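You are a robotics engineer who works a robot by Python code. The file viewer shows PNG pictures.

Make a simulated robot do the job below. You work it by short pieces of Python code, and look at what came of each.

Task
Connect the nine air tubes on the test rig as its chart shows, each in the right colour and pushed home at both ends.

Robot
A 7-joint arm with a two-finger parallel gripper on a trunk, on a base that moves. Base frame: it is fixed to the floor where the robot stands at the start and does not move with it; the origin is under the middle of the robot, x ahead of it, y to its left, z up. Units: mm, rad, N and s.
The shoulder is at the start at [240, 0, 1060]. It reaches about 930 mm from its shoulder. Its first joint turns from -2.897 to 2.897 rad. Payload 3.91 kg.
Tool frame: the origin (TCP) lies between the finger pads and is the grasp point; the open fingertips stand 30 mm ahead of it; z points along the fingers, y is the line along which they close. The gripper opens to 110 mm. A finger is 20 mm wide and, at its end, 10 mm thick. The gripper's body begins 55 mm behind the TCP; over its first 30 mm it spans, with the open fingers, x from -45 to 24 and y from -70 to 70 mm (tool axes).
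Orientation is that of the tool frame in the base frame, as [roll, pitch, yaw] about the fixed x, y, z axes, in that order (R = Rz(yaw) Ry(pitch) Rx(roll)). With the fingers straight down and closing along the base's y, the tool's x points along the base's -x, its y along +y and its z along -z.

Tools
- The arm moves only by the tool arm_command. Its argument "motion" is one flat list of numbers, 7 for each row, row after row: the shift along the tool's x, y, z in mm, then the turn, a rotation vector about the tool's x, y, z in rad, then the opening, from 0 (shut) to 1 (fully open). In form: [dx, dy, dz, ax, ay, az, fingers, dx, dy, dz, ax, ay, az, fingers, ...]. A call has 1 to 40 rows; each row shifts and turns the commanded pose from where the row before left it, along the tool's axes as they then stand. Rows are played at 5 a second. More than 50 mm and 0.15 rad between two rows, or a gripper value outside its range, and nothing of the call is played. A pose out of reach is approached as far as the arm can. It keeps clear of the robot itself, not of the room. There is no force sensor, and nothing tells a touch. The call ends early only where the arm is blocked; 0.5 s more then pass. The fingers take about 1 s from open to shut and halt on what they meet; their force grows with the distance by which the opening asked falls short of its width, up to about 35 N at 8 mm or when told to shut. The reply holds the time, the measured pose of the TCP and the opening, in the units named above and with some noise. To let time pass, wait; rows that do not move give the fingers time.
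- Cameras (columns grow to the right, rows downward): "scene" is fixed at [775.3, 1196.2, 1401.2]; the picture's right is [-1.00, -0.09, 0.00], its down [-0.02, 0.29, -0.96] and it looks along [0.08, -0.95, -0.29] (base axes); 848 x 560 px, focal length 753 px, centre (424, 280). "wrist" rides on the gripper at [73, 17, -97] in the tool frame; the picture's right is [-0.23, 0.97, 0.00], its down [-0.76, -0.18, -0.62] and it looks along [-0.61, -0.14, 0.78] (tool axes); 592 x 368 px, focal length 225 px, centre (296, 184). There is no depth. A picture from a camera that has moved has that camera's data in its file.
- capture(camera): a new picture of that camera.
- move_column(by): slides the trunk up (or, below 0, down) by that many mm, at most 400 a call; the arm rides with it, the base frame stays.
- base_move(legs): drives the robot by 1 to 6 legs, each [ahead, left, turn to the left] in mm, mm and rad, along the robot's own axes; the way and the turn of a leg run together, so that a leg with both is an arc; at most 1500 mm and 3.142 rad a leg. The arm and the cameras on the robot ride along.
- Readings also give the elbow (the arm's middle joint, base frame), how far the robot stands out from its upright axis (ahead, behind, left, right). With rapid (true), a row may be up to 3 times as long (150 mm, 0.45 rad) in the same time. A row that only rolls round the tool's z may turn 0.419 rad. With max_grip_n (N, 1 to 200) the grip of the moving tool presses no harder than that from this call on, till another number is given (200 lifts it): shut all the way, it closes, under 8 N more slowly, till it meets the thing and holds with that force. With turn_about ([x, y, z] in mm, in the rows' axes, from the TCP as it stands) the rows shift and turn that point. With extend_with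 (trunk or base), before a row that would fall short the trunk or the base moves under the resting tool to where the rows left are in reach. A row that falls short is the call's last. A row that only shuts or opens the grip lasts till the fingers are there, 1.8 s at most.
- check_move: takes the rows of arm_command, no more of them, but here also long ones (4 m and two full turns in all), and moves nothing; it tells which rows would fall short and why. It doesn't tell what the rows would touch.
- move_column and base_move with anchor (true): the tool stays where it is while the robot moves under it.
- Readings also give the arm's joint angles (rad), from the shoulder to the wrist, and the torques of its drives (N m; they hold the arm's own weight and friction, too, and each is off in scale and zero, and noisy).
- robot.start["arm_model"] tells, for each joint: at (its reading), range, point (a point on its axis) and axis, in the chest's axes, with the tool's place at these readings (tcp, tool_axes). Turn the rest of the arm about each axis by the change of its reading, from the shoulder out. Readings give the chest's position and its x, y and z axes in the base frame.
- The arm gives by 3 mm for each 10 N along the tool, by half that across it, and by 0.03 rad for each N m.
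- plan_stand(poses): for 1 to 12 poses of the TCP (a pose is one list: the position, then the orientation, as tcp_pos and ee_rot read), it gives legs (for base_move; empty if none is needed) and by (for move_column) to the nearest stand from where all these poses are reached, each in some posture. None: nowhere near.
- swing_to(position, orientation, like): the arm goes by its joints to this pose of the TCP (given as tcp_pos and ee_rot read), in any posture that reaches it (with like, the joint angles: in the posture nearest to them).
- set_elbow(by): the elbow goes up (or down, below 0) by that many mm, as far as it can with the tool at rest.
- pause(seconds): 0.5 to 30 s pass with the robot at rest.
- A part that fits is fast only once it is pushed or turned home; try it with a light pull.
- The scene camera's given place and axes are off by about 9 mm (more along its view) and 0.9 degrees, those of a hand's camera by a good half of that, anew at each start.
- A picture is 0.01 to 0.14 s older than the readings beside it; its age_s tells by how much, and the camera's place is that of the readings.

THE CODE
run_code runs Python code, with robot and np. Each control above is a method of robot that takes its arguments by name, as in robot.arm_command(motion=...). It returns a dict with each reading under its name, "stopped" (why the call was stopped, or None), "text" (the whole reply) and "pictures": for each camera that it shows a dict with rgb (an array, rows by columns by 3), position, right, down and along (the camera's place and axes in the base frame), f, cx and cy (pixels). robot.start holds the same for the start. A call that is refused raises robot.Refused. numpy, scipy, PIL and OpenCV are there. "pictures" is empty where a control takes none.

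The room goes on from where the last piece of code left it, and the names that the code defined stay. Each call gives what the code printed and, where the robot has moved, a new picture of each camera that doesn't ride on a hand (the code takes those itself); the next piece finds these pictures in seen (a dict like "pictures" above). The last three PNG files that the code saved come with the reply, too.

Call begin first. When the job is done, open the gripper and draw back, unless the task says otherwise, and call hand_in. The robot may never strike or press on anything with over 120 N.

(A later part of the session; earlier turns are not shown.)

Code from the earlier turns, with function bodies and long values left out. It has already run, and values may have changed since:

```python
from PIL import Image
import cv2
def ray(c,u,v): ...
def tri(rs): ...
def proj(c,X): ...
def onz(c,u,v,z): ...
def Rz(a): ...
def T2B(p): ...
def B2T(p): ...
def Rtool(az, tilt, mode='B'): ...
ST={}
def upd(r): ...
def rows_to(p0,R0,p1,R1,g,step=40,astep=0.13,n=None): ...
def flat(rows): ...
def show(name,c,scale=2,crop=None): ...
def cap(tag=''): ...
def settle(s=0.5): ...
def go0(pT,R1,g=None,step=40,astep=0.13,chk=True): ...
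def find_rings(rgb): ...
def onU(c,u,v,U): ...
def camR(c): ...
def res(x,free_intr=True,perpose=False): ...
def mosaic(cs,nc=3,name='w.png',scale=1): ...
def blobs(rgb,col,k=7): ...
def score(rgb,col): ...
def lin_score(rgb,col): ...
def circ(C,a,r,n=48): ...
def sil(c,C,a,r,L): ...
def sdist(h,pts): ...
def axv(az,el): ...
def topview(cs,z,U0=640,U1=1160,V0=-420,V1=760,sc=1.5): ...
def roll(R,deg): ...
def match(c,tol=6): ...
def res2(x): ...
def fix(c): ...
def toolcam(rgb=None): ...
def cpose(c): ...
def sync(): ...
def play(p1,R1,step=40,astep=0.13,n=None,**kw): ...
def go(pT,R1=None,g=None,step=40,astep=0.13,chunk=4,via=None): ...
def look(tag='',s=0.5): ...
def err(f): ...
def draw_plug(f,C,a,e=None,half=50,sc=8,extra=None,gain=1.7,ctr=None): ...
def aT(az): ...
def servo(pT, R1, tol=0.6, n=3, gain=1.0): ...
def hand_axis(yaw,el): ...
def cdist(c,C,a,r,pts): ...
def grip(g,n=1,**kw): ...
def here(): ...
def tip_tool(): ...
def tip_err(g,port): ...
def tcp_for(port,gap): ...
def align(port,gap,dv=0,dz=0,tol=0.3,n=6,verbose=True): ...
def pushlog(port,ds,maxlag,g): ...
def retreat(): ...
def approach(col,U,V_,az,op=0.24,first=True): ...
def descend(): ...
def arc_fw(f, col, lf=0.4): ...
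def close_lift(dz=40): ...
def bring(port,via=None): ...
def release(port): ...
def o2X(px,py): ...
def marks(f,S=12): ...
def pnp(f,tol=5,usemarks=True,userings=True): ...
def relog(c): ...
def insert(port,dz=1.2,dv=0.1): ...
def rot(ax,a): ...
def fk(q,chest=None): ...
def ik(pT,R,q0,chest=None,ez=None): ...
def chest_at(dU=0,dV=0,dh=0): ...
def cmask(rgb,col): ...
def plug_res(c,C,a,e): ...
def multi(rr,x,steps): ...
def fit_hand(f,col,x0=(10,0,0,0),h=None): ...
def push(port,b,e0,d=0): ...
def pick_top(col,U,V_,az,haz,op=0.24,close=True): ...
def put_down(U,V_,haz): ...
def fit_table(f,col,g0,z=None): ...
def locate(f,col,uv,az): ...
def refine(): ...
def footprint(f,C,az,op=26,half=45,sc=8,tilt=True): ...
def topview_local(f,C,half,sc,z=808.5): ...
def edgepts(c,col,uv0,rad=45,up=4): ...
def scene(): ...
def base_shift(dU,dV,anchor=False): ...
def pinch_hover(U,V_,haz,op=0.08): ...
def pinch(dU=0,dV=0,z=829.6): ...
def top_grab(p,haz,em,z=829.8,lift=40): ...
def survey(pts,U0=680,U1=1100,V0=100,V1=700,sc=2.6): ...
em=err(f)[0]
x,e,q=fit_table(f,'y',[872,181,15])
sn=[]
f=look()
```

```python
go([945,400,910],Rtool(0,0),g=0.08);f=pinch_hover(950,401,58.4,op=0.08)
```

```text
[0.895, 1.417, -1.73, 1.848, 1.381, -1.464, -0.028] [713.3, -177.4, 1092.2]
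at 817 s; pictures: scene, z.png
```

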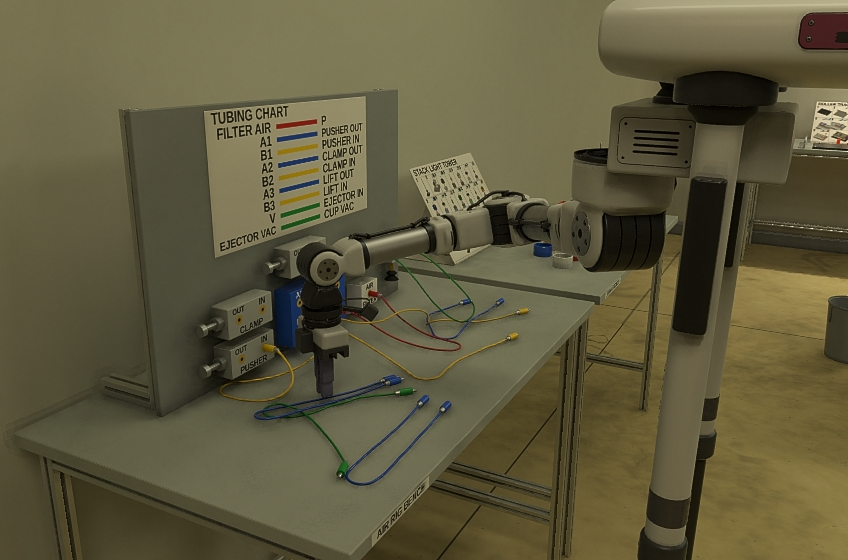

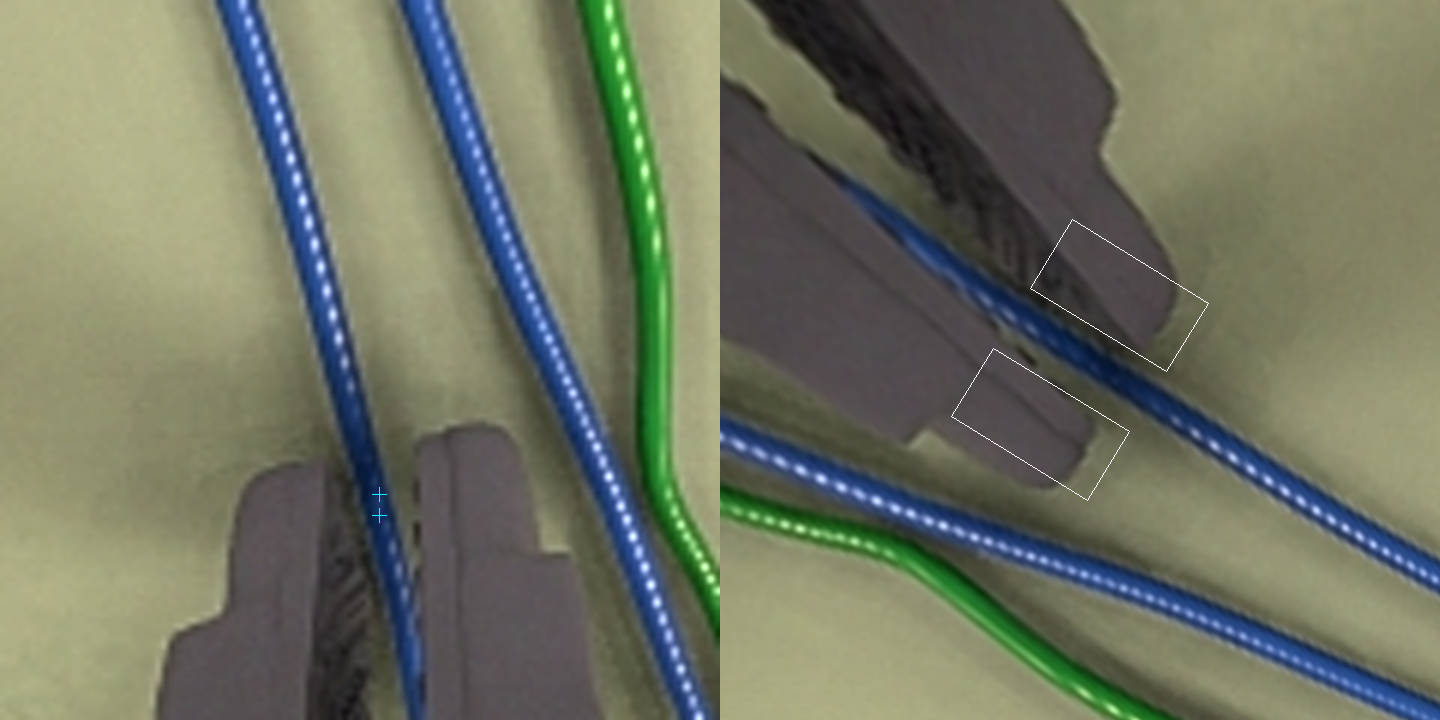

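```python
f=pinch(0.5,0,z=830.2)
go(here()+[14,-3,3],Rtool(80,0),step=4,astep=0.06);settle();grip(0.1,2);go(here()+[0,0,45],step=12)
go([880,300,900],Rtool(58,0),g=0.2);go([872,288,872],Rtool(58,0));f=look();show('w.png',f)
Image.fromarray(topview_local(f,[872,288],70,6)).save('top.png')
```

```text
pinch 3.4
at 829 s; pictures: scene, w.png, top.png
```

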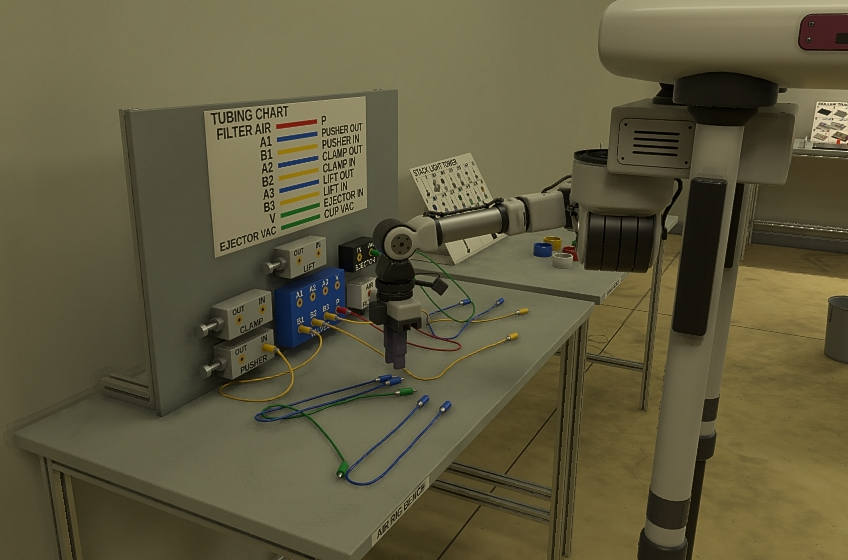

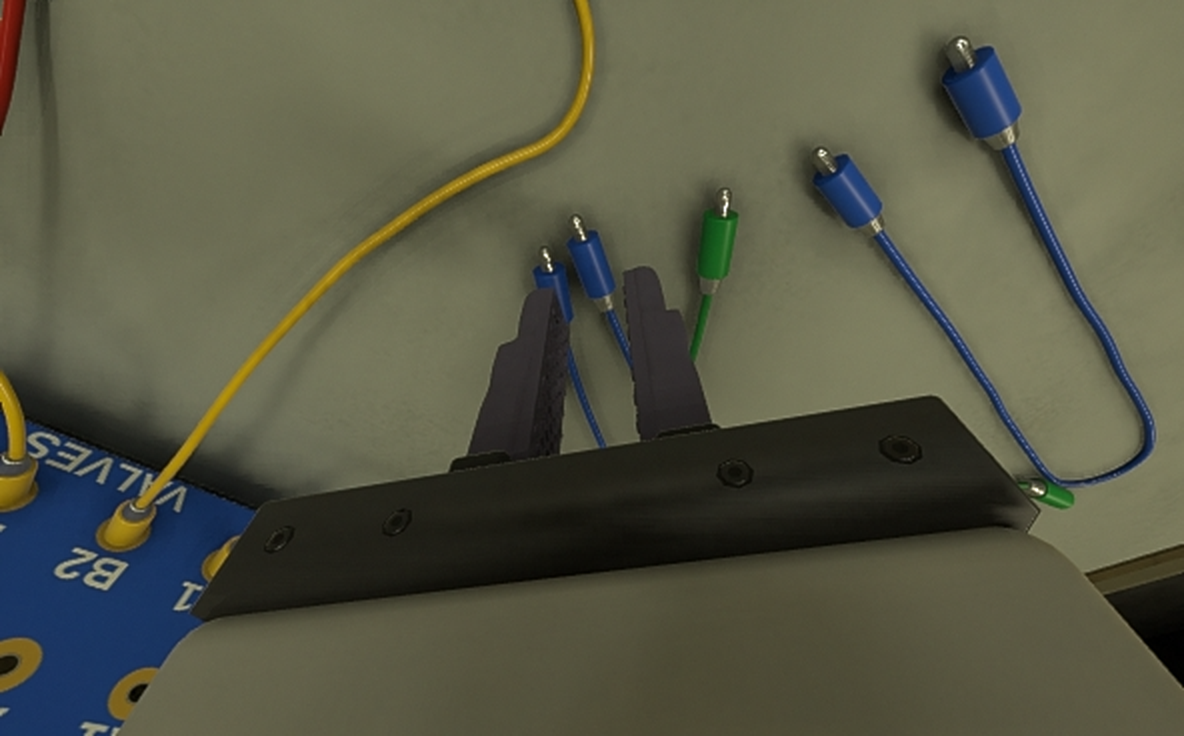

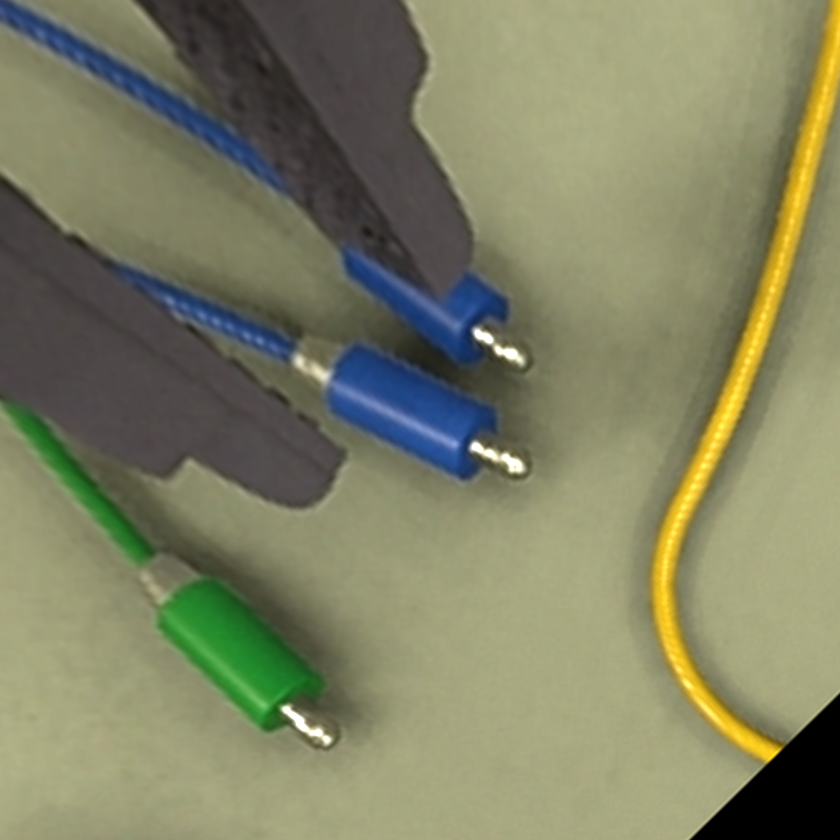

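```python
f=pinch_hover(892.8,329.7,65,op=0.1);f=pinch(0,0,z=830.2);sn=[]
go(here()+[0,8,70],step=12)
go([890,430,990],Rtool(25,0),step=14,astep=0.1);settle();sn.append(scene()['rgb'][300:530,190:470])
go([870,580,940],Rtool(-20,0),step=14,astep=0.1);settle();sn.append(scene()['rgb'][300:530,190:470])
mosaic(sn,2,scale=3,name='s.png');print(ST['r']['opening']);show('w.png',look())
```

```text
[1.145, 1.464, -1.782, 2.042, 1.381, -1.435, -0.197] [627.0, -201.3, 1102.9]
pinch 2.7
3.9
at 846 s; pictures: scene, z.png, s.png, w.png
```

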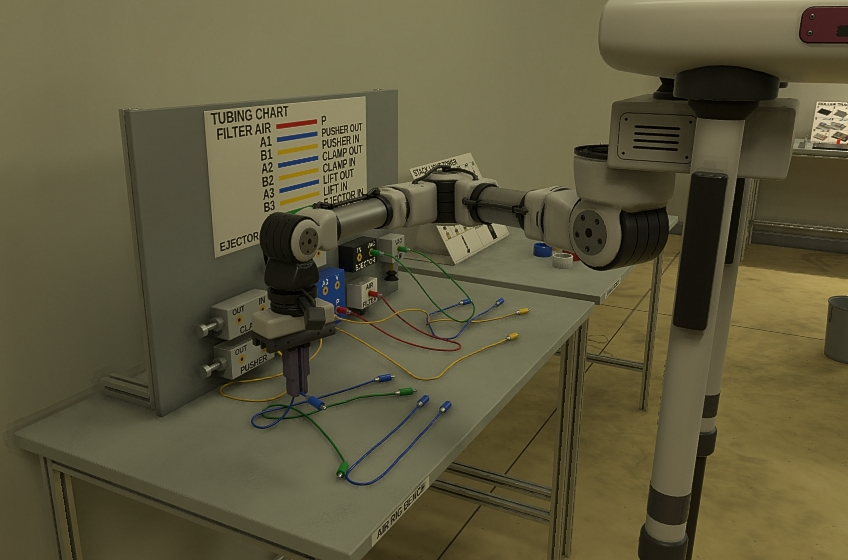

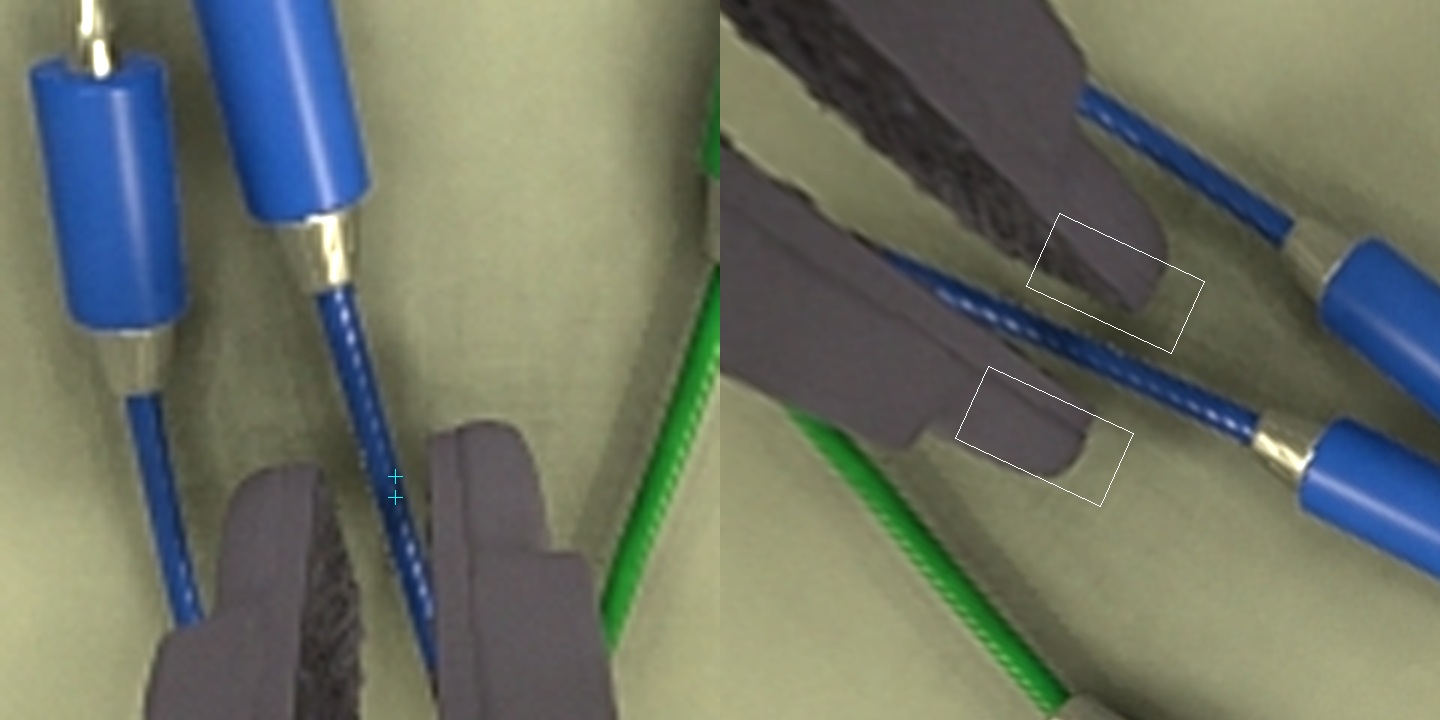

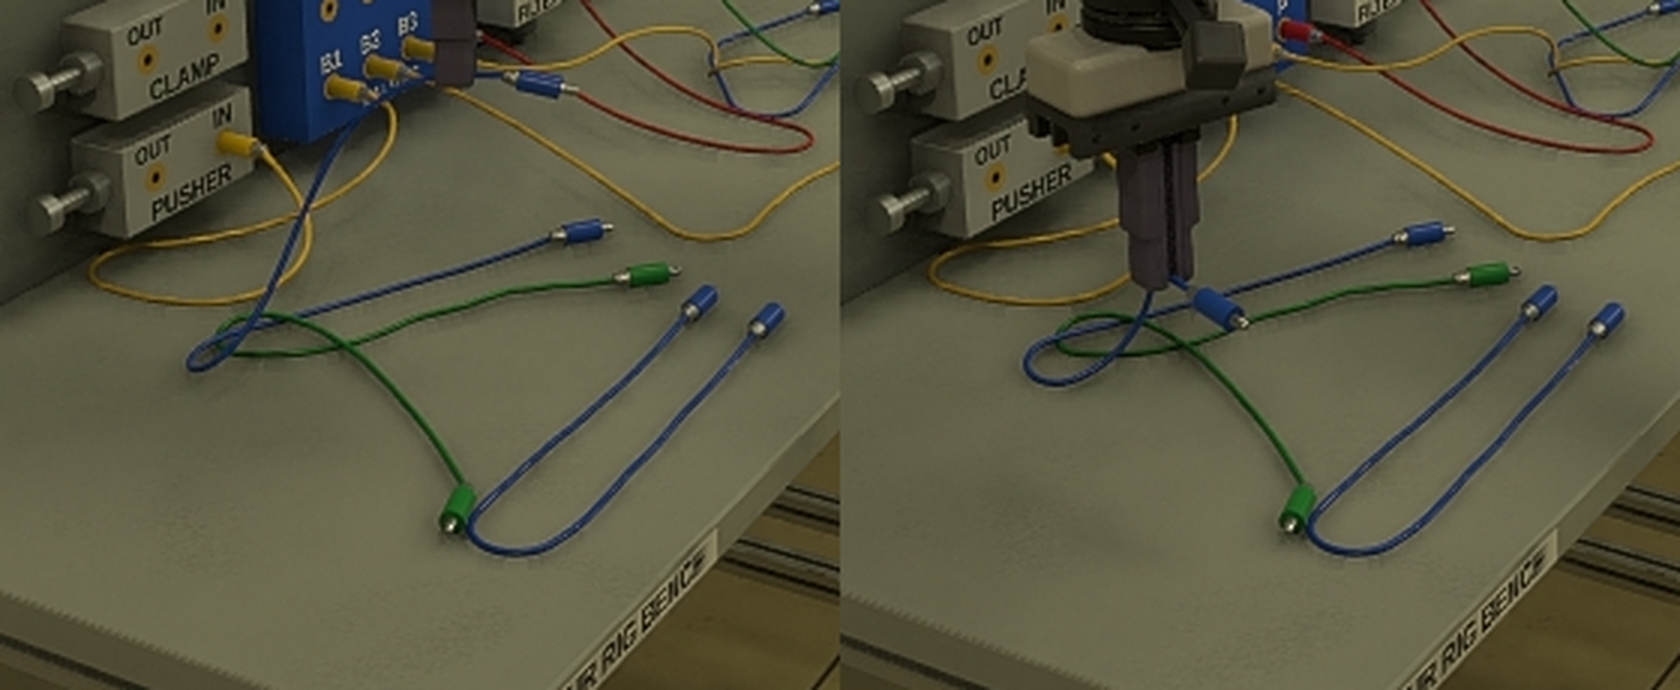

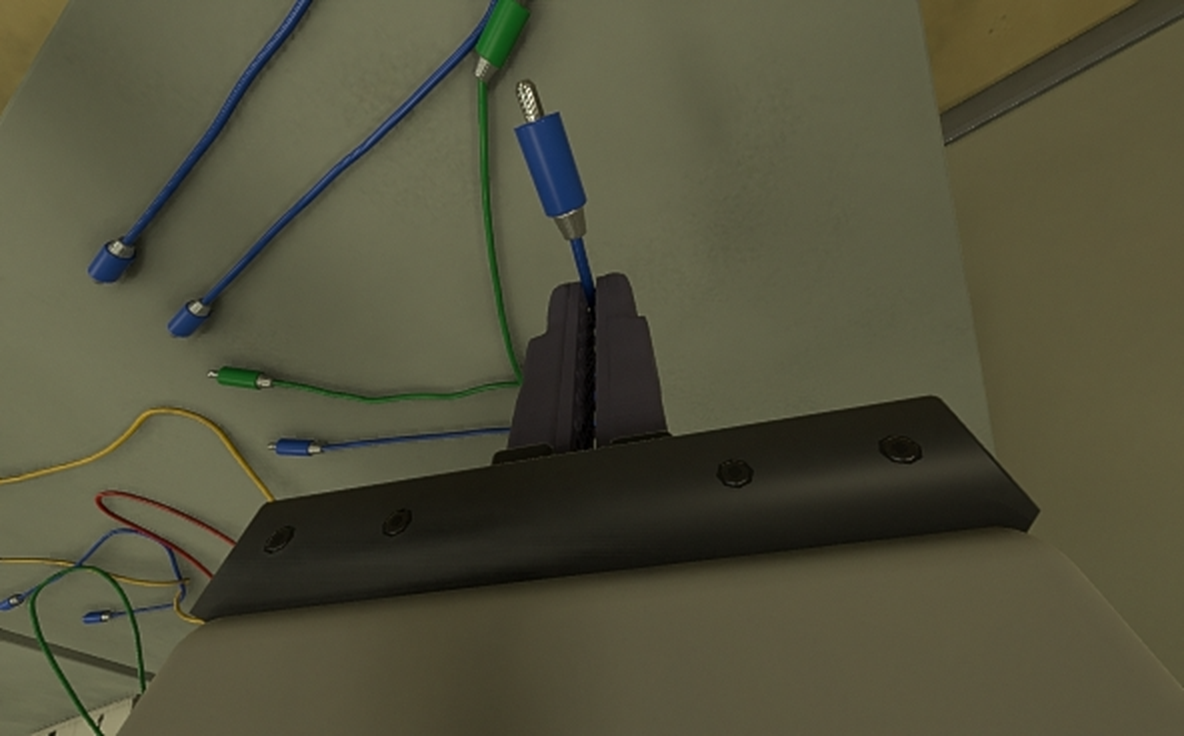

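```python
print(here())
import inspect
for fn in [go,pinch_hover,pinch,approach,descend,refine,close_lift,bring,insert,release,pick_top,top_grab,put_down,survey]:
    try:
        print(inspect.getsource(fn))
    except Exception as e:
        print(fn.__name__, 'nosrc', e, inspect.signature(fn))
f=look()
```

```text
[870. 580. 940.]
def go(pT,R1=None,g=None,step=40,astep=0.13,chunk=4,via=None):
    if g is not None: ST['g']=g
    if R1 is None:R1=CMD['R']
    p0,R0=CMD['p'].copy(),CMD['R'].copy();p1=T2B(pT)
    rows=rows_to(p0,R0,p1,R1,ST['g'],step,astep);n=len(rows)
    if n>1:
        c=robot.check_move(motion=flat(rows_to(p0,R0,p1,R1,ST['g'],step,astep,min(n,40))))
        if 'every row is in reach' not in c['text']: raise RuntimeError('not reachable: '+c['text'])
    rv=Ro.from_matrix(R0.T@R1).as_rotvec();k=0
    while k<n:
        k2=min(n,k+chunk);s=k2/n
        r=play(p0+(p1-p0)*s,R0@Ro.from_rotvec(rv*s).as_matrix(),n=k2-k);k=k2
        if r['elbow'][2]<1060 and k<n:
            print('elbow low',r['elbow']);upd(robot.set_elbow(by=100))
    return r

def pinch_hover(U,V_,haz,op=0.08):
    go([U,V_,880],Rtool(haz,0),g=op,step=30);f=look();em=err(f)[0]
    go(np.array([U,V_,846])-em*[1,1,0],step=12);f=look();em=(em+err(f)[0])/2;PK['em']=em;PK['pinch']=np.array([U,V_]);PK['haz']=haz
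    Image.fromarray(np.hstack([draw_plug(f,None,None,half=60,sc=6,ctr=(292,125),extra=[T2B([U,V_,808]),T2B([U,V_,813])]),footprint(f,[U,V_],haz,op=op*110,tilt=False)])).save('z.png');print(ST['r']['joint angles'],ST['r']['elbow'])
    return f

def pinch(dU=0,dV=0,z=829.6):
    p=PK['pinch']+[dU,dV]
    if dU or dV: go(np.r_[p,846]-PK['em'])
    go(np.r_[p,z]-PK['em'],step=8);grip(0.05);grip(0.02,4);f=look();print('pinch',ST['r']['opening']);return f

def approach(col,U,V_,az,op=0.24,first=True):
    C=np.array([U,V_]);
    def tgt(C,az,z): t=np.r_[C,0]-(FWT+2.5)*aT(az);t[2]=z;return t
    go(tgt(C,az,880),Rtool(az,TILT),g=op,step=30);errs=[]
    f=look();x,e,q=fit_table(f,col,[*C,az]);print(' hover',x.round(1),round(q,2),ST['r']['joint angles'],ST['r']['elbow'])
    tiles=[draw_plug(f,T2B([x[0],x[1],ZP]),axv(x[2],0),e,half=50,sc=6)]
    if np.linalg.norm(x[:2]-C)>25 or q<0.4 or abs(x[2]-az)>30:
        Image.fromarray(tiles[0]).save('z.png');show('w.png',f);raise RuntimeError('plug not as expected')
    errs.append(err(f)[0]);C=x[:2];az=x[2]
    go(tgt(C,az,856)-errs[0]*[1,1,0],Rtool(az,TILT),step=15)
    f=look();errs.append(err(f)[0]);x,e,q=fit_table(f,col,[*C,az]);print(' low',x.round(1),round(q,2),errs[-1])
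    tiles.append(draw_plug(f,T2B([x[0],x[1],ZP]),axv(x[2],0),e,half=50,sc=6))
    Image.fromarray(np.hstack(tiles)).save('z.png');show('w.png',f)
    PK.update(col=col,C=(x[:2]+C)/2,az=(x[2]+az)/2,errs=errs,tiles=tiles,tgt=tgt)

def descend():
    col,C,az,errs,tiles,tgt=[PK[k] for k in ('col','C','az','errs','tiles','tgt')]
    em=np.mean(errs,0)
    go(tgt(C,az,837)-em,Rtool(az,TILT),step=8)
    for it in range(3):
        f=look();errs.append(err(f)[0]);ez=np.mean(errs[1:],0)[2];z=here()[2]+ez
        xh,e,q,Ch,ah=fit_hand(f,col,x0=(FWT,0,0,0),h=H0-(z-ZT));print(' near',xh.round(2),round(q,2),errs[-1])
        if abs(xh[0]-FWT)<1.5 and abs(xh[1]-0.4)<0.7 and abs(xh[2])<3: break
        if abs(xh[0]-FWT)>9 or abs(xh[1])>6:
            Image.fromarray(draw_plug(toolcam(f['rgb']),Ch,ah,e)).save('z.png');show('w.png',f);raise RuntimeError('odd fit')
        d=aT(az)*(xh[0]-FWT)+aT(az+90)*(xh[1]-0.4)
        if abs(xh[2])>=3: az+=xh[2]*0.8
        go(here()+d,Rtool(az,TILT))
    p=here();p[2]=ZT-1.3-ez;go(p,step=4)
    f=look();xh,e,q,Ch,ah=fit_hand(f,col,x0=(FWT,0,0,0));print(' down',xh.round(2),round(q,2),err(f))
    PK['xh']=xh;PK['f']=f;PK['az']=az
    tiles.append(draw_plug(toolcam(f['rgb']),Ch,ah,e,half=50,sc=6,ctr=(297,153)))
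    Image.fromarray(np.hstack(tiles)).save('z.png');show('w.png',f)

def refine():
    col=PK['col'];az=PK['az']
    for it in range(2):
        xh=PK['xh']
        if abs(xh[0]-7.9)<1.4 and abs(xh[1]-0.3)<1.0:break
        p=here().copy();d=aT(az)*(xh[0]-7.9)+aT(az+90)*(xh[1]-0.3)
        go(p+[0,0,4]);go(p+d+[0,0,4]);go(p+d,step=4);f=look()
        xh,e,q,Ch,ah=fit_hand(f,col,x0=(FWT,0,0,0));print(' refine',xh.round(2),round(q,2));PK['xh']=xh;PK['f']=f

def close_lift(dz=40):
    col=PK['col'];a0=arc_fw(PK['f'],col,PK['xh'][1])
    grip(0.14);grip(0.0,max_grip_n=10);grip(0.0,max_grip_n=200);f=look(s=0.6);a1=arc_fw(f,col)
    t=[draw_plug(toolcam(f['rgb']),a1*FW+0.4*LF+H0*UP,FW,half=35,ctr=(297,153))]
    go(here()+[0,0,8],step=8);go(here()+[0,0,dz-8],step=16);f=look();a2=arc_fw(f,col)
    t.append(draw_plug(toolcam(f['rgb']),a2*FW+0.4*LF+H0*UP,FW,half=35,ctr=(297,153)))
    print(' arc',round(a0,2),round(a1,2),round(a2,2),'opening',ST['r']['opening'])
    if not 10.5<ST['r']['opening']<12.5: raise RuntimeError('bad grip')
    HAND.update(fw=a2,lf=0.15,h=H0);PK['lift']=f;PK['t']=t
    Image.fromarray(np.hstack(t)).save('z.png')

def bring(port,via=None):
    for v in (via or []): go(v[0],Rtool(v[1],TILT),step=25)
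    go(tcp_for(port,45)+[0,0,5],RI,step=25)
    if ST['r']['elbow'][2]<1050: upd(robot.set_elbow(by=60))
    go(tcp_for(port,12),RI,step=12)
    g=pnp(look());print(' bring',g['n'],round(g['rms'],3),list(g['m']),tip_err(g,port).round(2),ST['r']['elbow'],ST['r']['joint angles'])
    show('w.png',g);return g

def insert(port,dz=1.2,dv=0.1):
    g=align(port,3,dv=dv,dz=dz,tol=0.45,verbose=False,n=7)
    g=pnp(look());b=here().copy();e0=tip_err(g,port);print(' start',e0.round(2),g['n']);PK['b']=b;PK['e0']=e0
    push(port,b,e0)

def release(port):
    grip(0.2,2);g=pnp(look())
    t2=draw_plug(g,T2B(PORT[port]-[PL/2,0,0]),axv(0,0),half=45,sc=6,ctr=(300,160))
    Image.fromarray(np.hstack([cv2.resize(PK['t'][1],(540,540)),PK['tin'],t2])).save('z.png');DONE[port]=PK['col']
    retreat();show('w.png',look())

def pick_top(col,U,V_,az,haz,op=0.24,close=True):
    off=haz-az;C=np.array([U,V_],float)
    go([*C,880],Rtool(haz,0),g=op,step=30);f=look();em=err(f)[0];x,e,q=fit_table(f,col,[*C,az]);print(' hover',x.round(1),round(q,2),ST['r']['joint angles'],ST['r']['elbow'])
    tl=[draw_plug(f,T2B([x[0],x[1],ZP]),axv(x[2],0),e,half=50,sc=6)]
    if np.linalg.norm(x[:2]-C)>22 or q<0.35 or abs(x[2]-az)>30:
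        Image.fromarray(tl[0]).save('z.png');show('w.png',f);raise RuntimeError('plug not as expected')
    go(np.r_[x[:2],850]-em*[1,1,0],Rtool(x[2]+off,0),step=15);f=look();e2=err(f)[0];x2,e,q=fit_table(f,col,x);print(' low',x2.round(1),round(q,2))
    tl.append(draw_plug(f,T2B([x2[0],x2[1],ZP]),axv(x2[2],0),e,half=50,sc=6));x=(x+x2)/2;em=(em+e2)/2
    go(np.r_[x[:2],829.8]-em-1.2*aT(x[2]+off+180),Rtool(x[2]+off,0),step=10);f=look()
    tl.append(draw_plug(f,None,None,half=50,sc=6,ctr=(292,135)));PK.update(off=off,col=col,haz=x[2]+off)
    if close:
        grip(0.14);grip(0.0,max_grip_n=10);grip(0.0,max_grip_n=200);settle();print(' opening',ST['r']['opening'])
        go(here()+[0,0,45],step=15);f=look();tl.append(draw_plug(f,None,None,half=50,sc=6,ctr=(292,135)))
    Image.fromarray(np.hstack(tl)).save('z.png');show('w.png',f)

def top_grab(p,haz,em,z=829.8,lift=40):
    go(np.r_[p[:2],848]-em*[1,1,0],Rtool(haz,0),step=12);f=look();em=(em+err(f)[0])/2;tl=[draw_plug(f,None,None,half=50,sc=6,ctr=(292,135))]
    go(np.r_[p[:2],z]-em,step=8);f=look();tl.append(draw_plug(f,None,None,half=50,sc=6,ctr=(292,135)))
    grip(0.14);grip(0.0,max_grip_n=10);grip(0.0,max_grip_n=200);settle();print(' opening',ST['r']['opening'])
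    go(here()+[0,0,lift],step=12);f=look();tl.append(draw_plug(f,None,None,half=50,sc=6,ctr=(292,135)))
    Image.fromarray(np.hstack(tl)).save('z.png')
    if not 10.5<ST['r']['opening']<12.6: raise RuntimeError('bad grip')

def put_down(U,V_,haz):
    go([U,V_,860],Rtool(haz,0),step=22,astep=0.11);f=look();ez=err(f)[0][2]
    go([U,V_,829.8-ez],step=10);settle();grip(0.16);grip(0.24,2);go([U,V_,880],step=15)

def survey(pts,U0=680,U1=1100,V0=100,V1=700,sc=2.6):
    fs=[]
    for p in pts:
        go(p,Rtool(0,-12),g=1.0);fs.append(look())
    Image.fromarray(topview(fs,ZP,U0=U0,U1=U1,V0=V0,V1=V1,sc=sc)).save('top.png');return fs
at 847 s; pictures: scene
```

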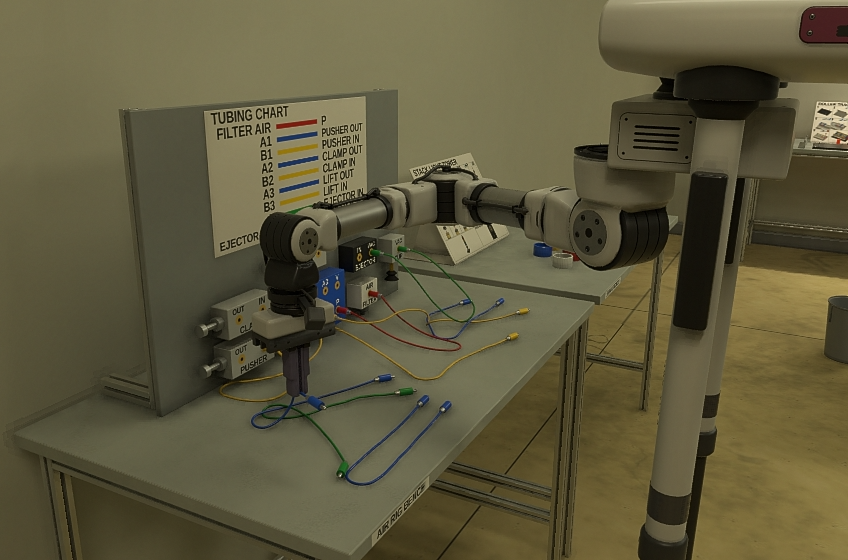

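```python
show('w.png',f)
s=scene()
print(type(s))
im=seen['scene']['rgb']
Image.fromarray(im[340:510,210:480]).resize((1080,680),Image.LANCZOS).save('z.png')
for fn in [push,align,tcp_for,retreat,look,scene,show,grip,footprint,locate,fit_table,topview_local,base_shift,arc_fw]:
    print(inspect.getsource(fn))
```

```text
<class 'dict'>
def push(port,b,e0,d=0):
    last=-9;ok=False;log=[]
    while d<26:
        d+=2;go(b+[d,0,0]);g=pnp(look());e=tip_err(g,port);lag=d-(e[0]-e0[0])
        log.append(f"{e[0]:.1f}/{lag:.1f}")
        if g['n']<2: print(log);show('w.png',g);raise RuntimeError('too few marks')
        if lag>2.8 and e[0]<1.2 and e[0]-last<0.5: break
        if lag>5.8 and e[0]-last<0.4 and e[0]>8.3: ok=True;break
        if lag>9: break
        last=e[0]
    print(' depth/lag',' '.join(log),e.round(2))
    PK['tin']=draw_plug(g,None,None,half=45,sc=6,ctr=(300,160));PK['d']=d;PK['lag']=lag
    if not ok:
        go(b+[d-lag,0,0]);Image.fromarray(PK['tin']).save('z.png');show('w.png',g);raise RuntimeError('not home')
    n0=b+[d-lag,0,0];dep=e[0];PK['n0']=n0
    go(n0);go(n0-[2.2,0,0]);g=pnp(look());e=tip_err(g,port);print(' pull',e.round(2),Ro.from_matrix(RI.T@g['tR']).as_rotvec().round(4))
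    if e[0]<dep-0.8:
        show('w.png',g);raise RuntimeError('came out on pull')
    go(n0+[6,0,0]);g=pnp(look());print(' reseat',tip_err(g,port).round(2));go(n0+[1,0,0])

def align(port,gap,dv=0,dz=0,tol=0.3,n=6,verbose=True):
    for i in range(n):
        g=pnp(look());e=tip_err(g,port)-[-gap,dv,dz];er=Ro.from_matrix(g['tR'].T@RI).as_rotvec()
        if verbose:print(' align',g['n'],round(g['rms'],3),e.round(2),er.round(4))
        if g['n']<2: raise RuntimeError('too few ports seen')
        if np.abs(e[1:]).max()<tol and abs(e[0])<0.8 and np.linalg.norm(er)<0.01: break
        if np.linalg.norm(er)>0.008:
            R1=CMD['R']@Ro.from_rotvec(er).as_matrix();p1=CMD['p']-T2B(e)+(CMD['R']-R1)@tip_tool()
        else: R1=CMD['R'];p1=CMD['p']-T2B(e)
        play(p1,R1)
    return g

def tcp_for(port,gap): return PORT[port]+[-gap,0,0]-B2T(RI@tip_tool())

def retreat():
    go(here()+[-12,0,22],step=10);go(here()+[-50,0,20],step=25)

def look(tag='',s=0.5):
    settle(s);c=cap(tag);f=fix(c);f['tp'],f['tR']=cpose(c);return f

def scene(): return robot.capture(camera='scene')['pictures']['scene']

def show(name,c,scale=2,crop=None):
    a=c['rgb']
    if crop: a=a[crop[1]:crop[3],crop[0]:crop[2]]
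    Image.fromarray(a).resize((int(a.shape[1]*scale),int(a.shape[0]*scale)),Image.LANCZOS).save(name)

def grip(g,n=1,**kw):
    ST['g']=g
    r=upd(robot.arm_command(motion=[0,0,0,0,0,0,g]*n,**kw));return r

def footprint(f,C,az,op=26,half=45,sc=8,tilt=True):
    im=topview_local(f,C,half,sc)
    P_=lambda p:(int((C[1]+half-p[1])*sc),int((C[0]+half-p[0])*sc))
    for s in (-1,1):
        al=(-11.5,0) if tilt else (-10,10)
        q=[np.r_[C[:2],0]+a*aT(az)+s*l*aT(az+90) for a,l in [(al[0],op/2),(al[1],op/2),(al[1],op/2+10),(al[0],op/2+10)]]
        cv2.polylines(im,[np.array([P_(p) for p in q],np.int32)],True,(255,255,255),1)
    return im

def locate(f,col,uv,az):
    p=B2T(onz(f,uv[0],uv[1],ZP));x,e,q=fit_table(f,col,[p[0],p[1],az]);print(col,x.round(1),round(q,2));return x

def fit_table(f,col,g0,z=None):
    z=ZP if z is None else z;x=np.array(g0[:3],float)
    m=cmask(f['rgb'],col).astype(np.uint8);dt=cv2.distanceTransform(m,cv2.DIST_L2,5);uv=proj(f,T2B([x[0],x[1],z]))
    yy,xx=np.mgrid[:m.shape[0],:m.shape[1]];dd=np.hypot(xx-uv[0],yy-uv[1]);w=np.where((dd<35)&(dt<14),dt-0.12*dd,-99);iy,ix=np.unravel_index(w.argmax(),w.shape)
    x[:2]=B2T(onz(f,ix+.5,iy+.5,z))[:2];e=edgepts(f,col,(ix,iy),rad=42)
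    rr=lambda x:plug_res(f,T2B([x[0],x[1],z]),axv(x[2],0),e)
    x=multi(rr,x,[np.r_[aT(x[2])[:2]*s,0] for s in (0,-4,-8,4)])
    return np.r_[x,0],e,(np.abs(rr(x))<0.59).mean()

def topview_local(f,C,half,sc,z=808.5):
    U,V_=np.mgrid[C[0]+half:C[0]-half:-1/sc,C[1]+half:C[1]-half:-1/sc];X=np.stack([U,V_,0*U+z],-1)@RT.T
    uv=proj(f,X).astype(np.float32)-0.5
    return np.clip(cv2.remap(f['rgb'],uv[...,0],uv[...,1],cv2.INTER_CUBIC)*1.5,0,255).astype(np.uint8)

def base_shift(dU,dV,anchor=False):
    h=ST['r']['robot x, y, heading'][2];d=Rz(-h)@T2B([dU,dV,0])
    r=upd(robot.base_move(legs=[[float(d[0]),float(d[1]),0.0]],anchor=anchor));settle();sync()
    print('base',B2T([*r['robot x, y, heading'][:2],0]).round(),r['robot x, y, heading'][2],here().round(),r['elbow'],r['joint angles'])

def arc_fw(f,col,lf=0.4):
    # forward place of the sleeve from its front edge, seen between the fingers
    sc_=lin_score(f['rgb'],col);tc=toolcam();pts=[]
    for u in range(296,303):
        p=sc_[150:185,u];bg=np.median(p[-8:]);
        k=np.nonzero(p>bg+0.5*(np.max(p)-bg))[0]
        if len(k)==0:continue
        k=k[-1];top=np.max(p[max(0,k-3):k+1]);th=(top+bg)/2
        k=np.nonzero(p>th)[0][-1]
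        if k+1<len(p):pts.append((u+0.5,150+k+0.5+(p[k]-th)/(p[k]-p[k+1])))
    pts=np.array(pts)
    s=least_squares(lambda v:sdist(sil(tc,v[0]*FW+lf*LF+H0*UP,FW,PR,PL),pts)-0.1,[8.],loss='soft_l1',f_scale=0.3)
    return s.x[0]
at 847 s; pictures: w.png, z.png
```

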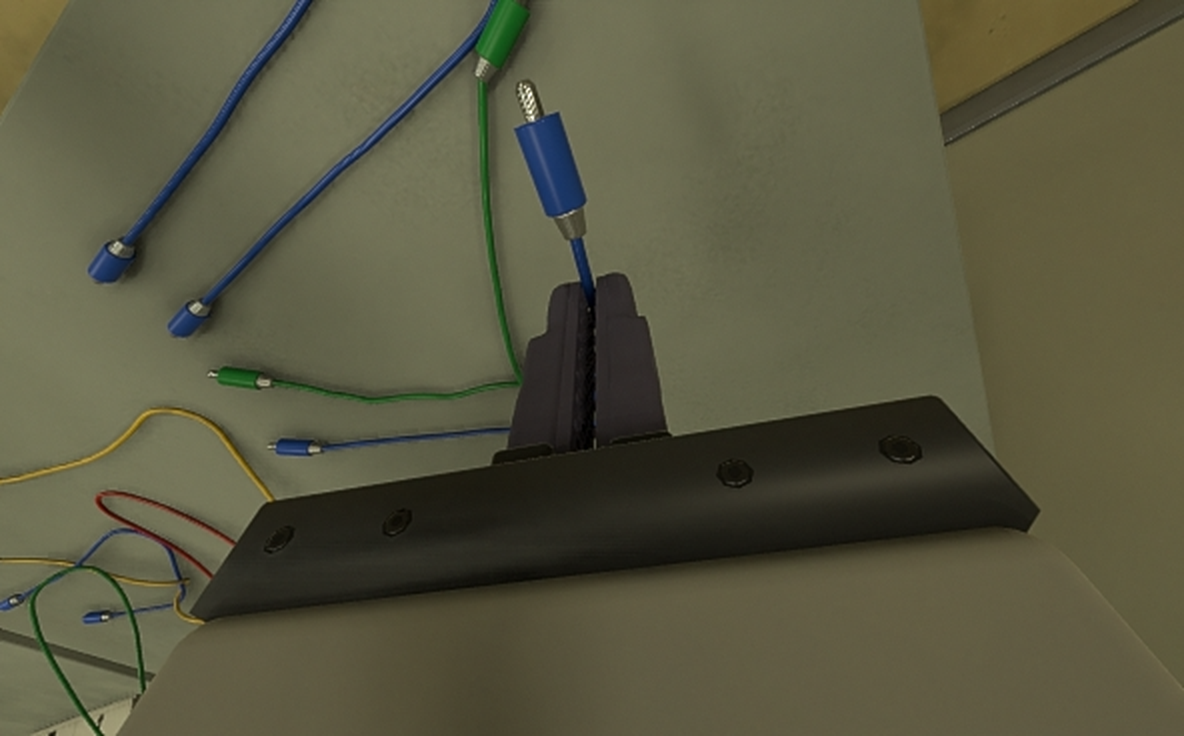

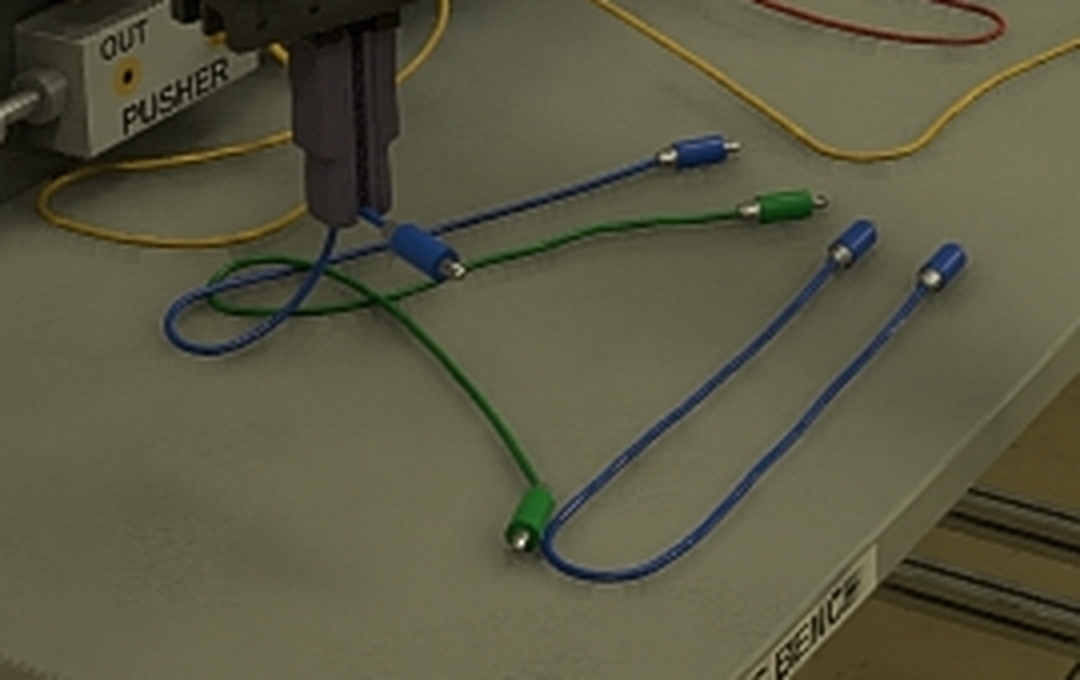

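```python
go([875,630,880],Rtool(-17,0),step=15)
f=look();ez=err(f)[0][2]
go([875,635,833-ez],step=10);settle();f=look();show('a.png',f)
grip(0.1,3);go([875,635,900],step=15)
fs=survey([[850,560,1000],[880,400,1000]],U0=680,U1=1120,V0=150,V1=735,sc=2.2)
```

```text
at 860 s; pictures: scene, a.png, top.png
```

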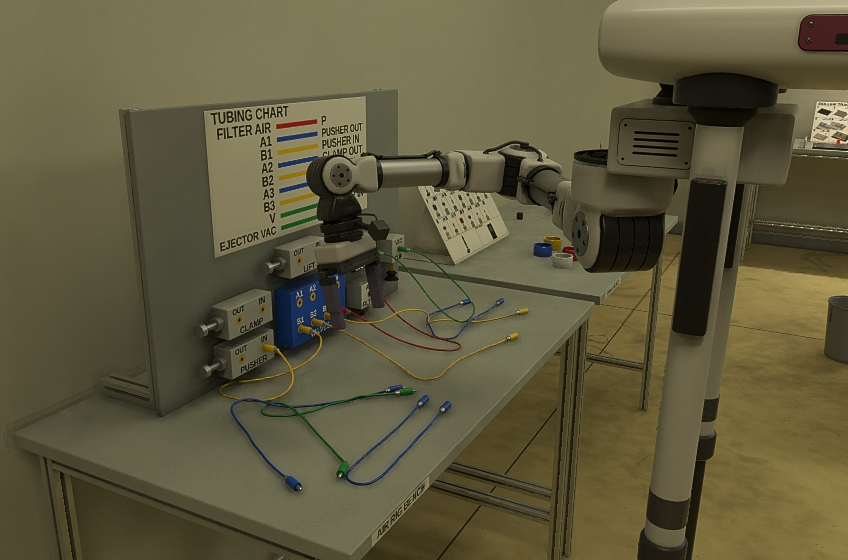

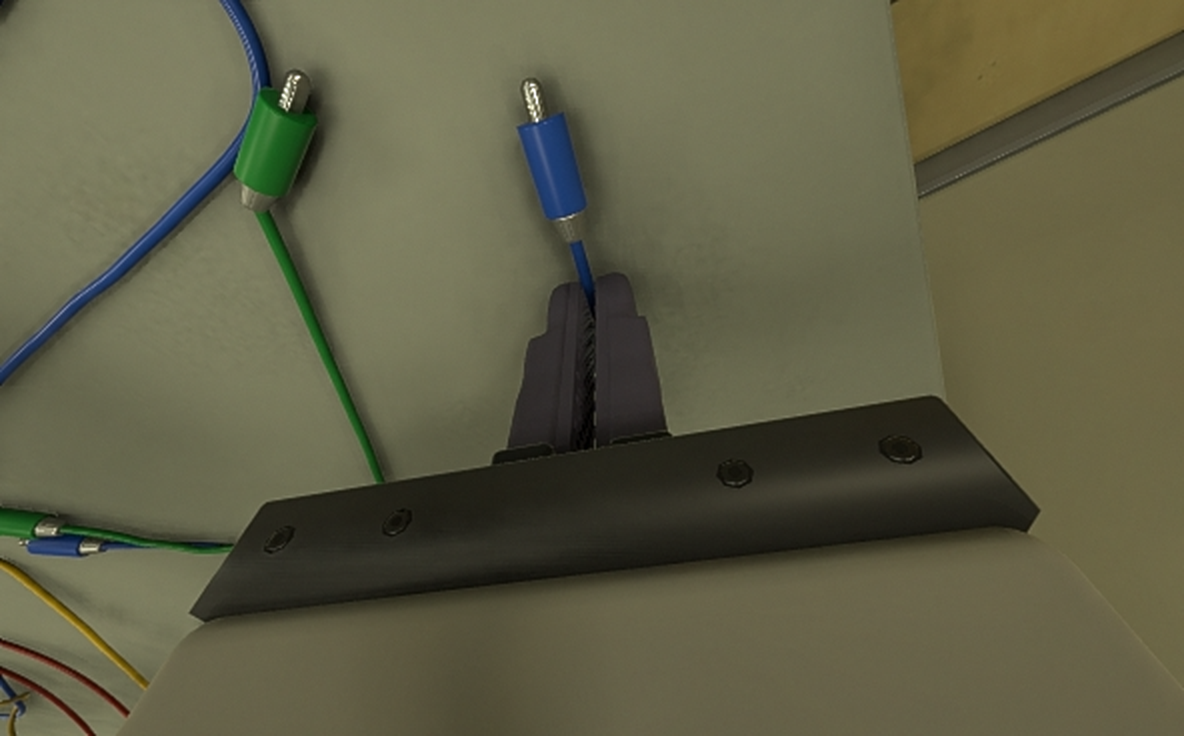

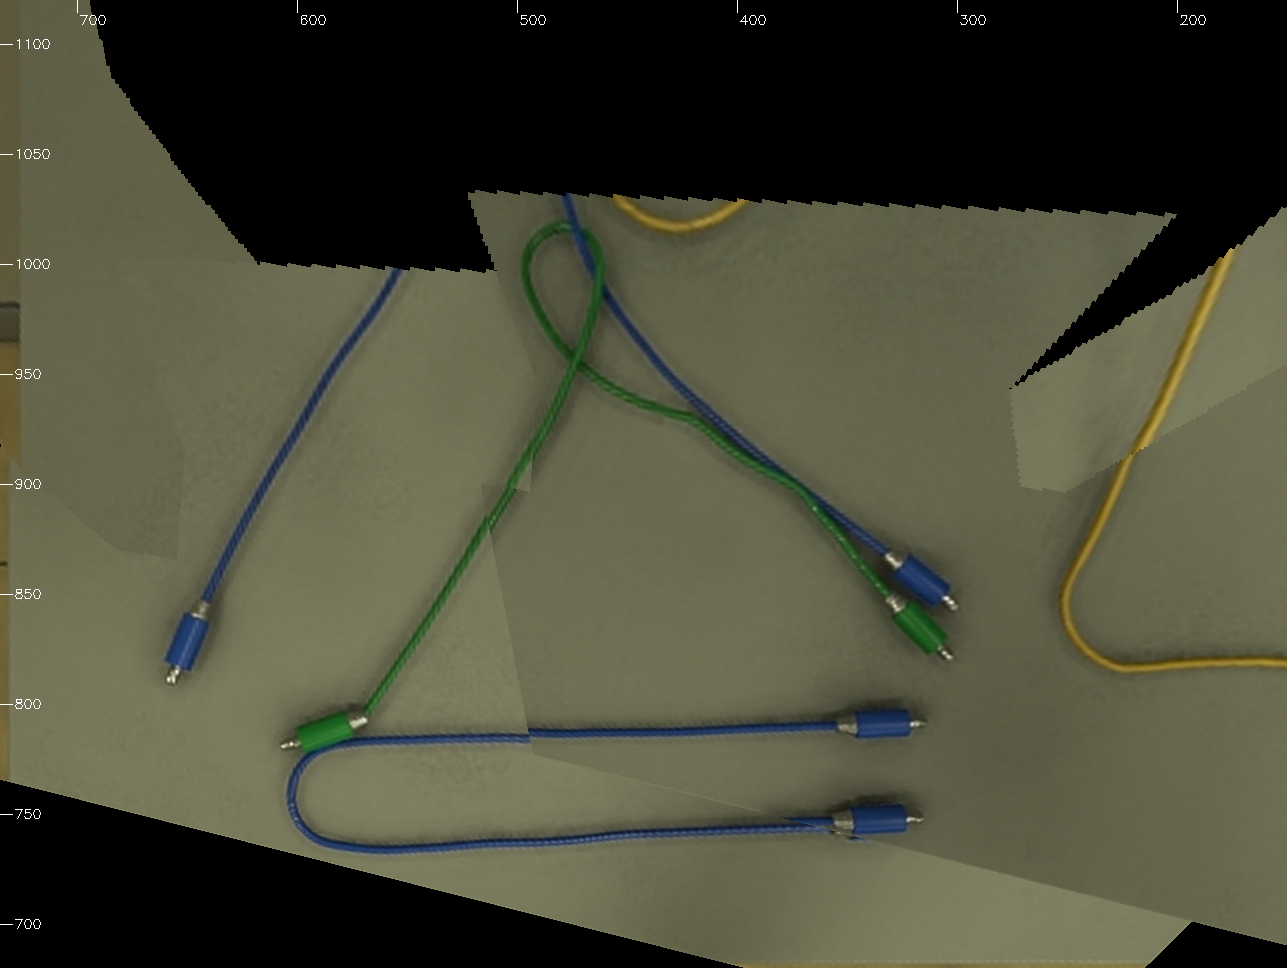

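```python
go([830,550,940],Rtool(-20,0),g=0.1)
f=pinch_hover(820,553,-32,op=0.1)
```

```text
[0.611, 1.477, -1.841, 2.135, 1.34, -1.396, 2.133] [802.9, -129.4, 1116.3]
at 865 s; pictures: scene, z.png
```

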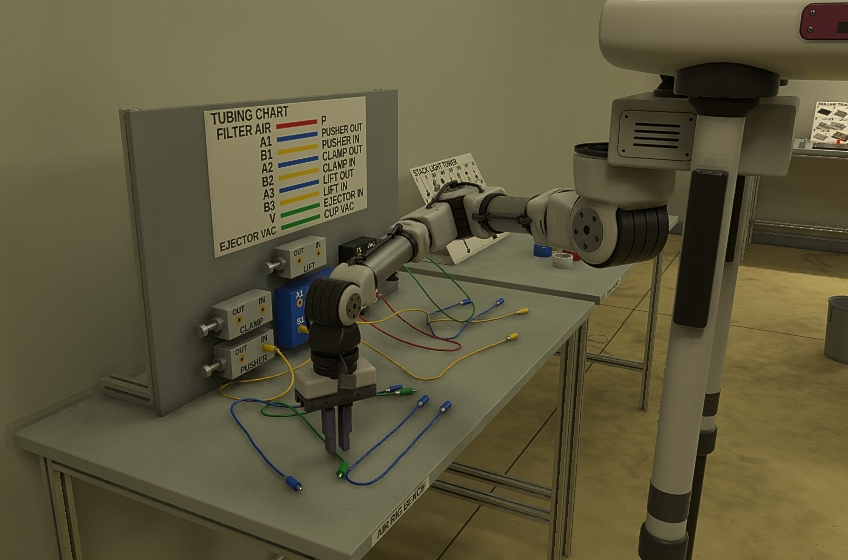

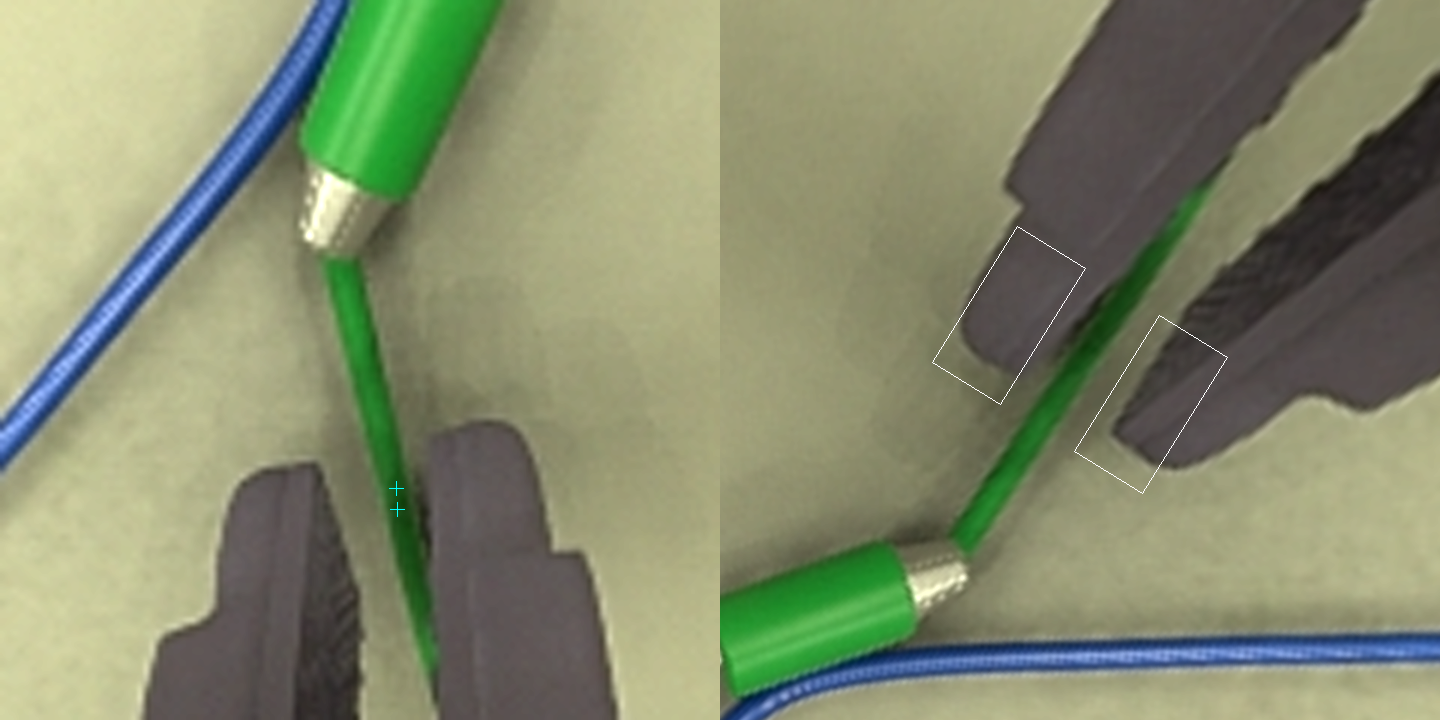

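```python
f=pinch(z=830.2)
go([830,548,875],step=12)
go([845,500,915],Rtool(-10,0),step=18,astep=0.1)
go([860,430,930],Rtool(20,0),step=18,astep=0.1)
s1=scene()['rgb']
go([905,360,925],Rtool(52,0),step=18,astep=0.1)
f=look();show('w.png',f);s2=scene()['rgb']
Image.fromarray(np.vstack([cv2.resize(s[330:500,200:480],None,fx=3.5,fy=3.5,interpolation=cv2.INTER_CUBIC) for s in (s1,s2)])).save('z.png')
```

```text
pinch 2.3
at 878 s; pictures: scene, w.png, z.png
```

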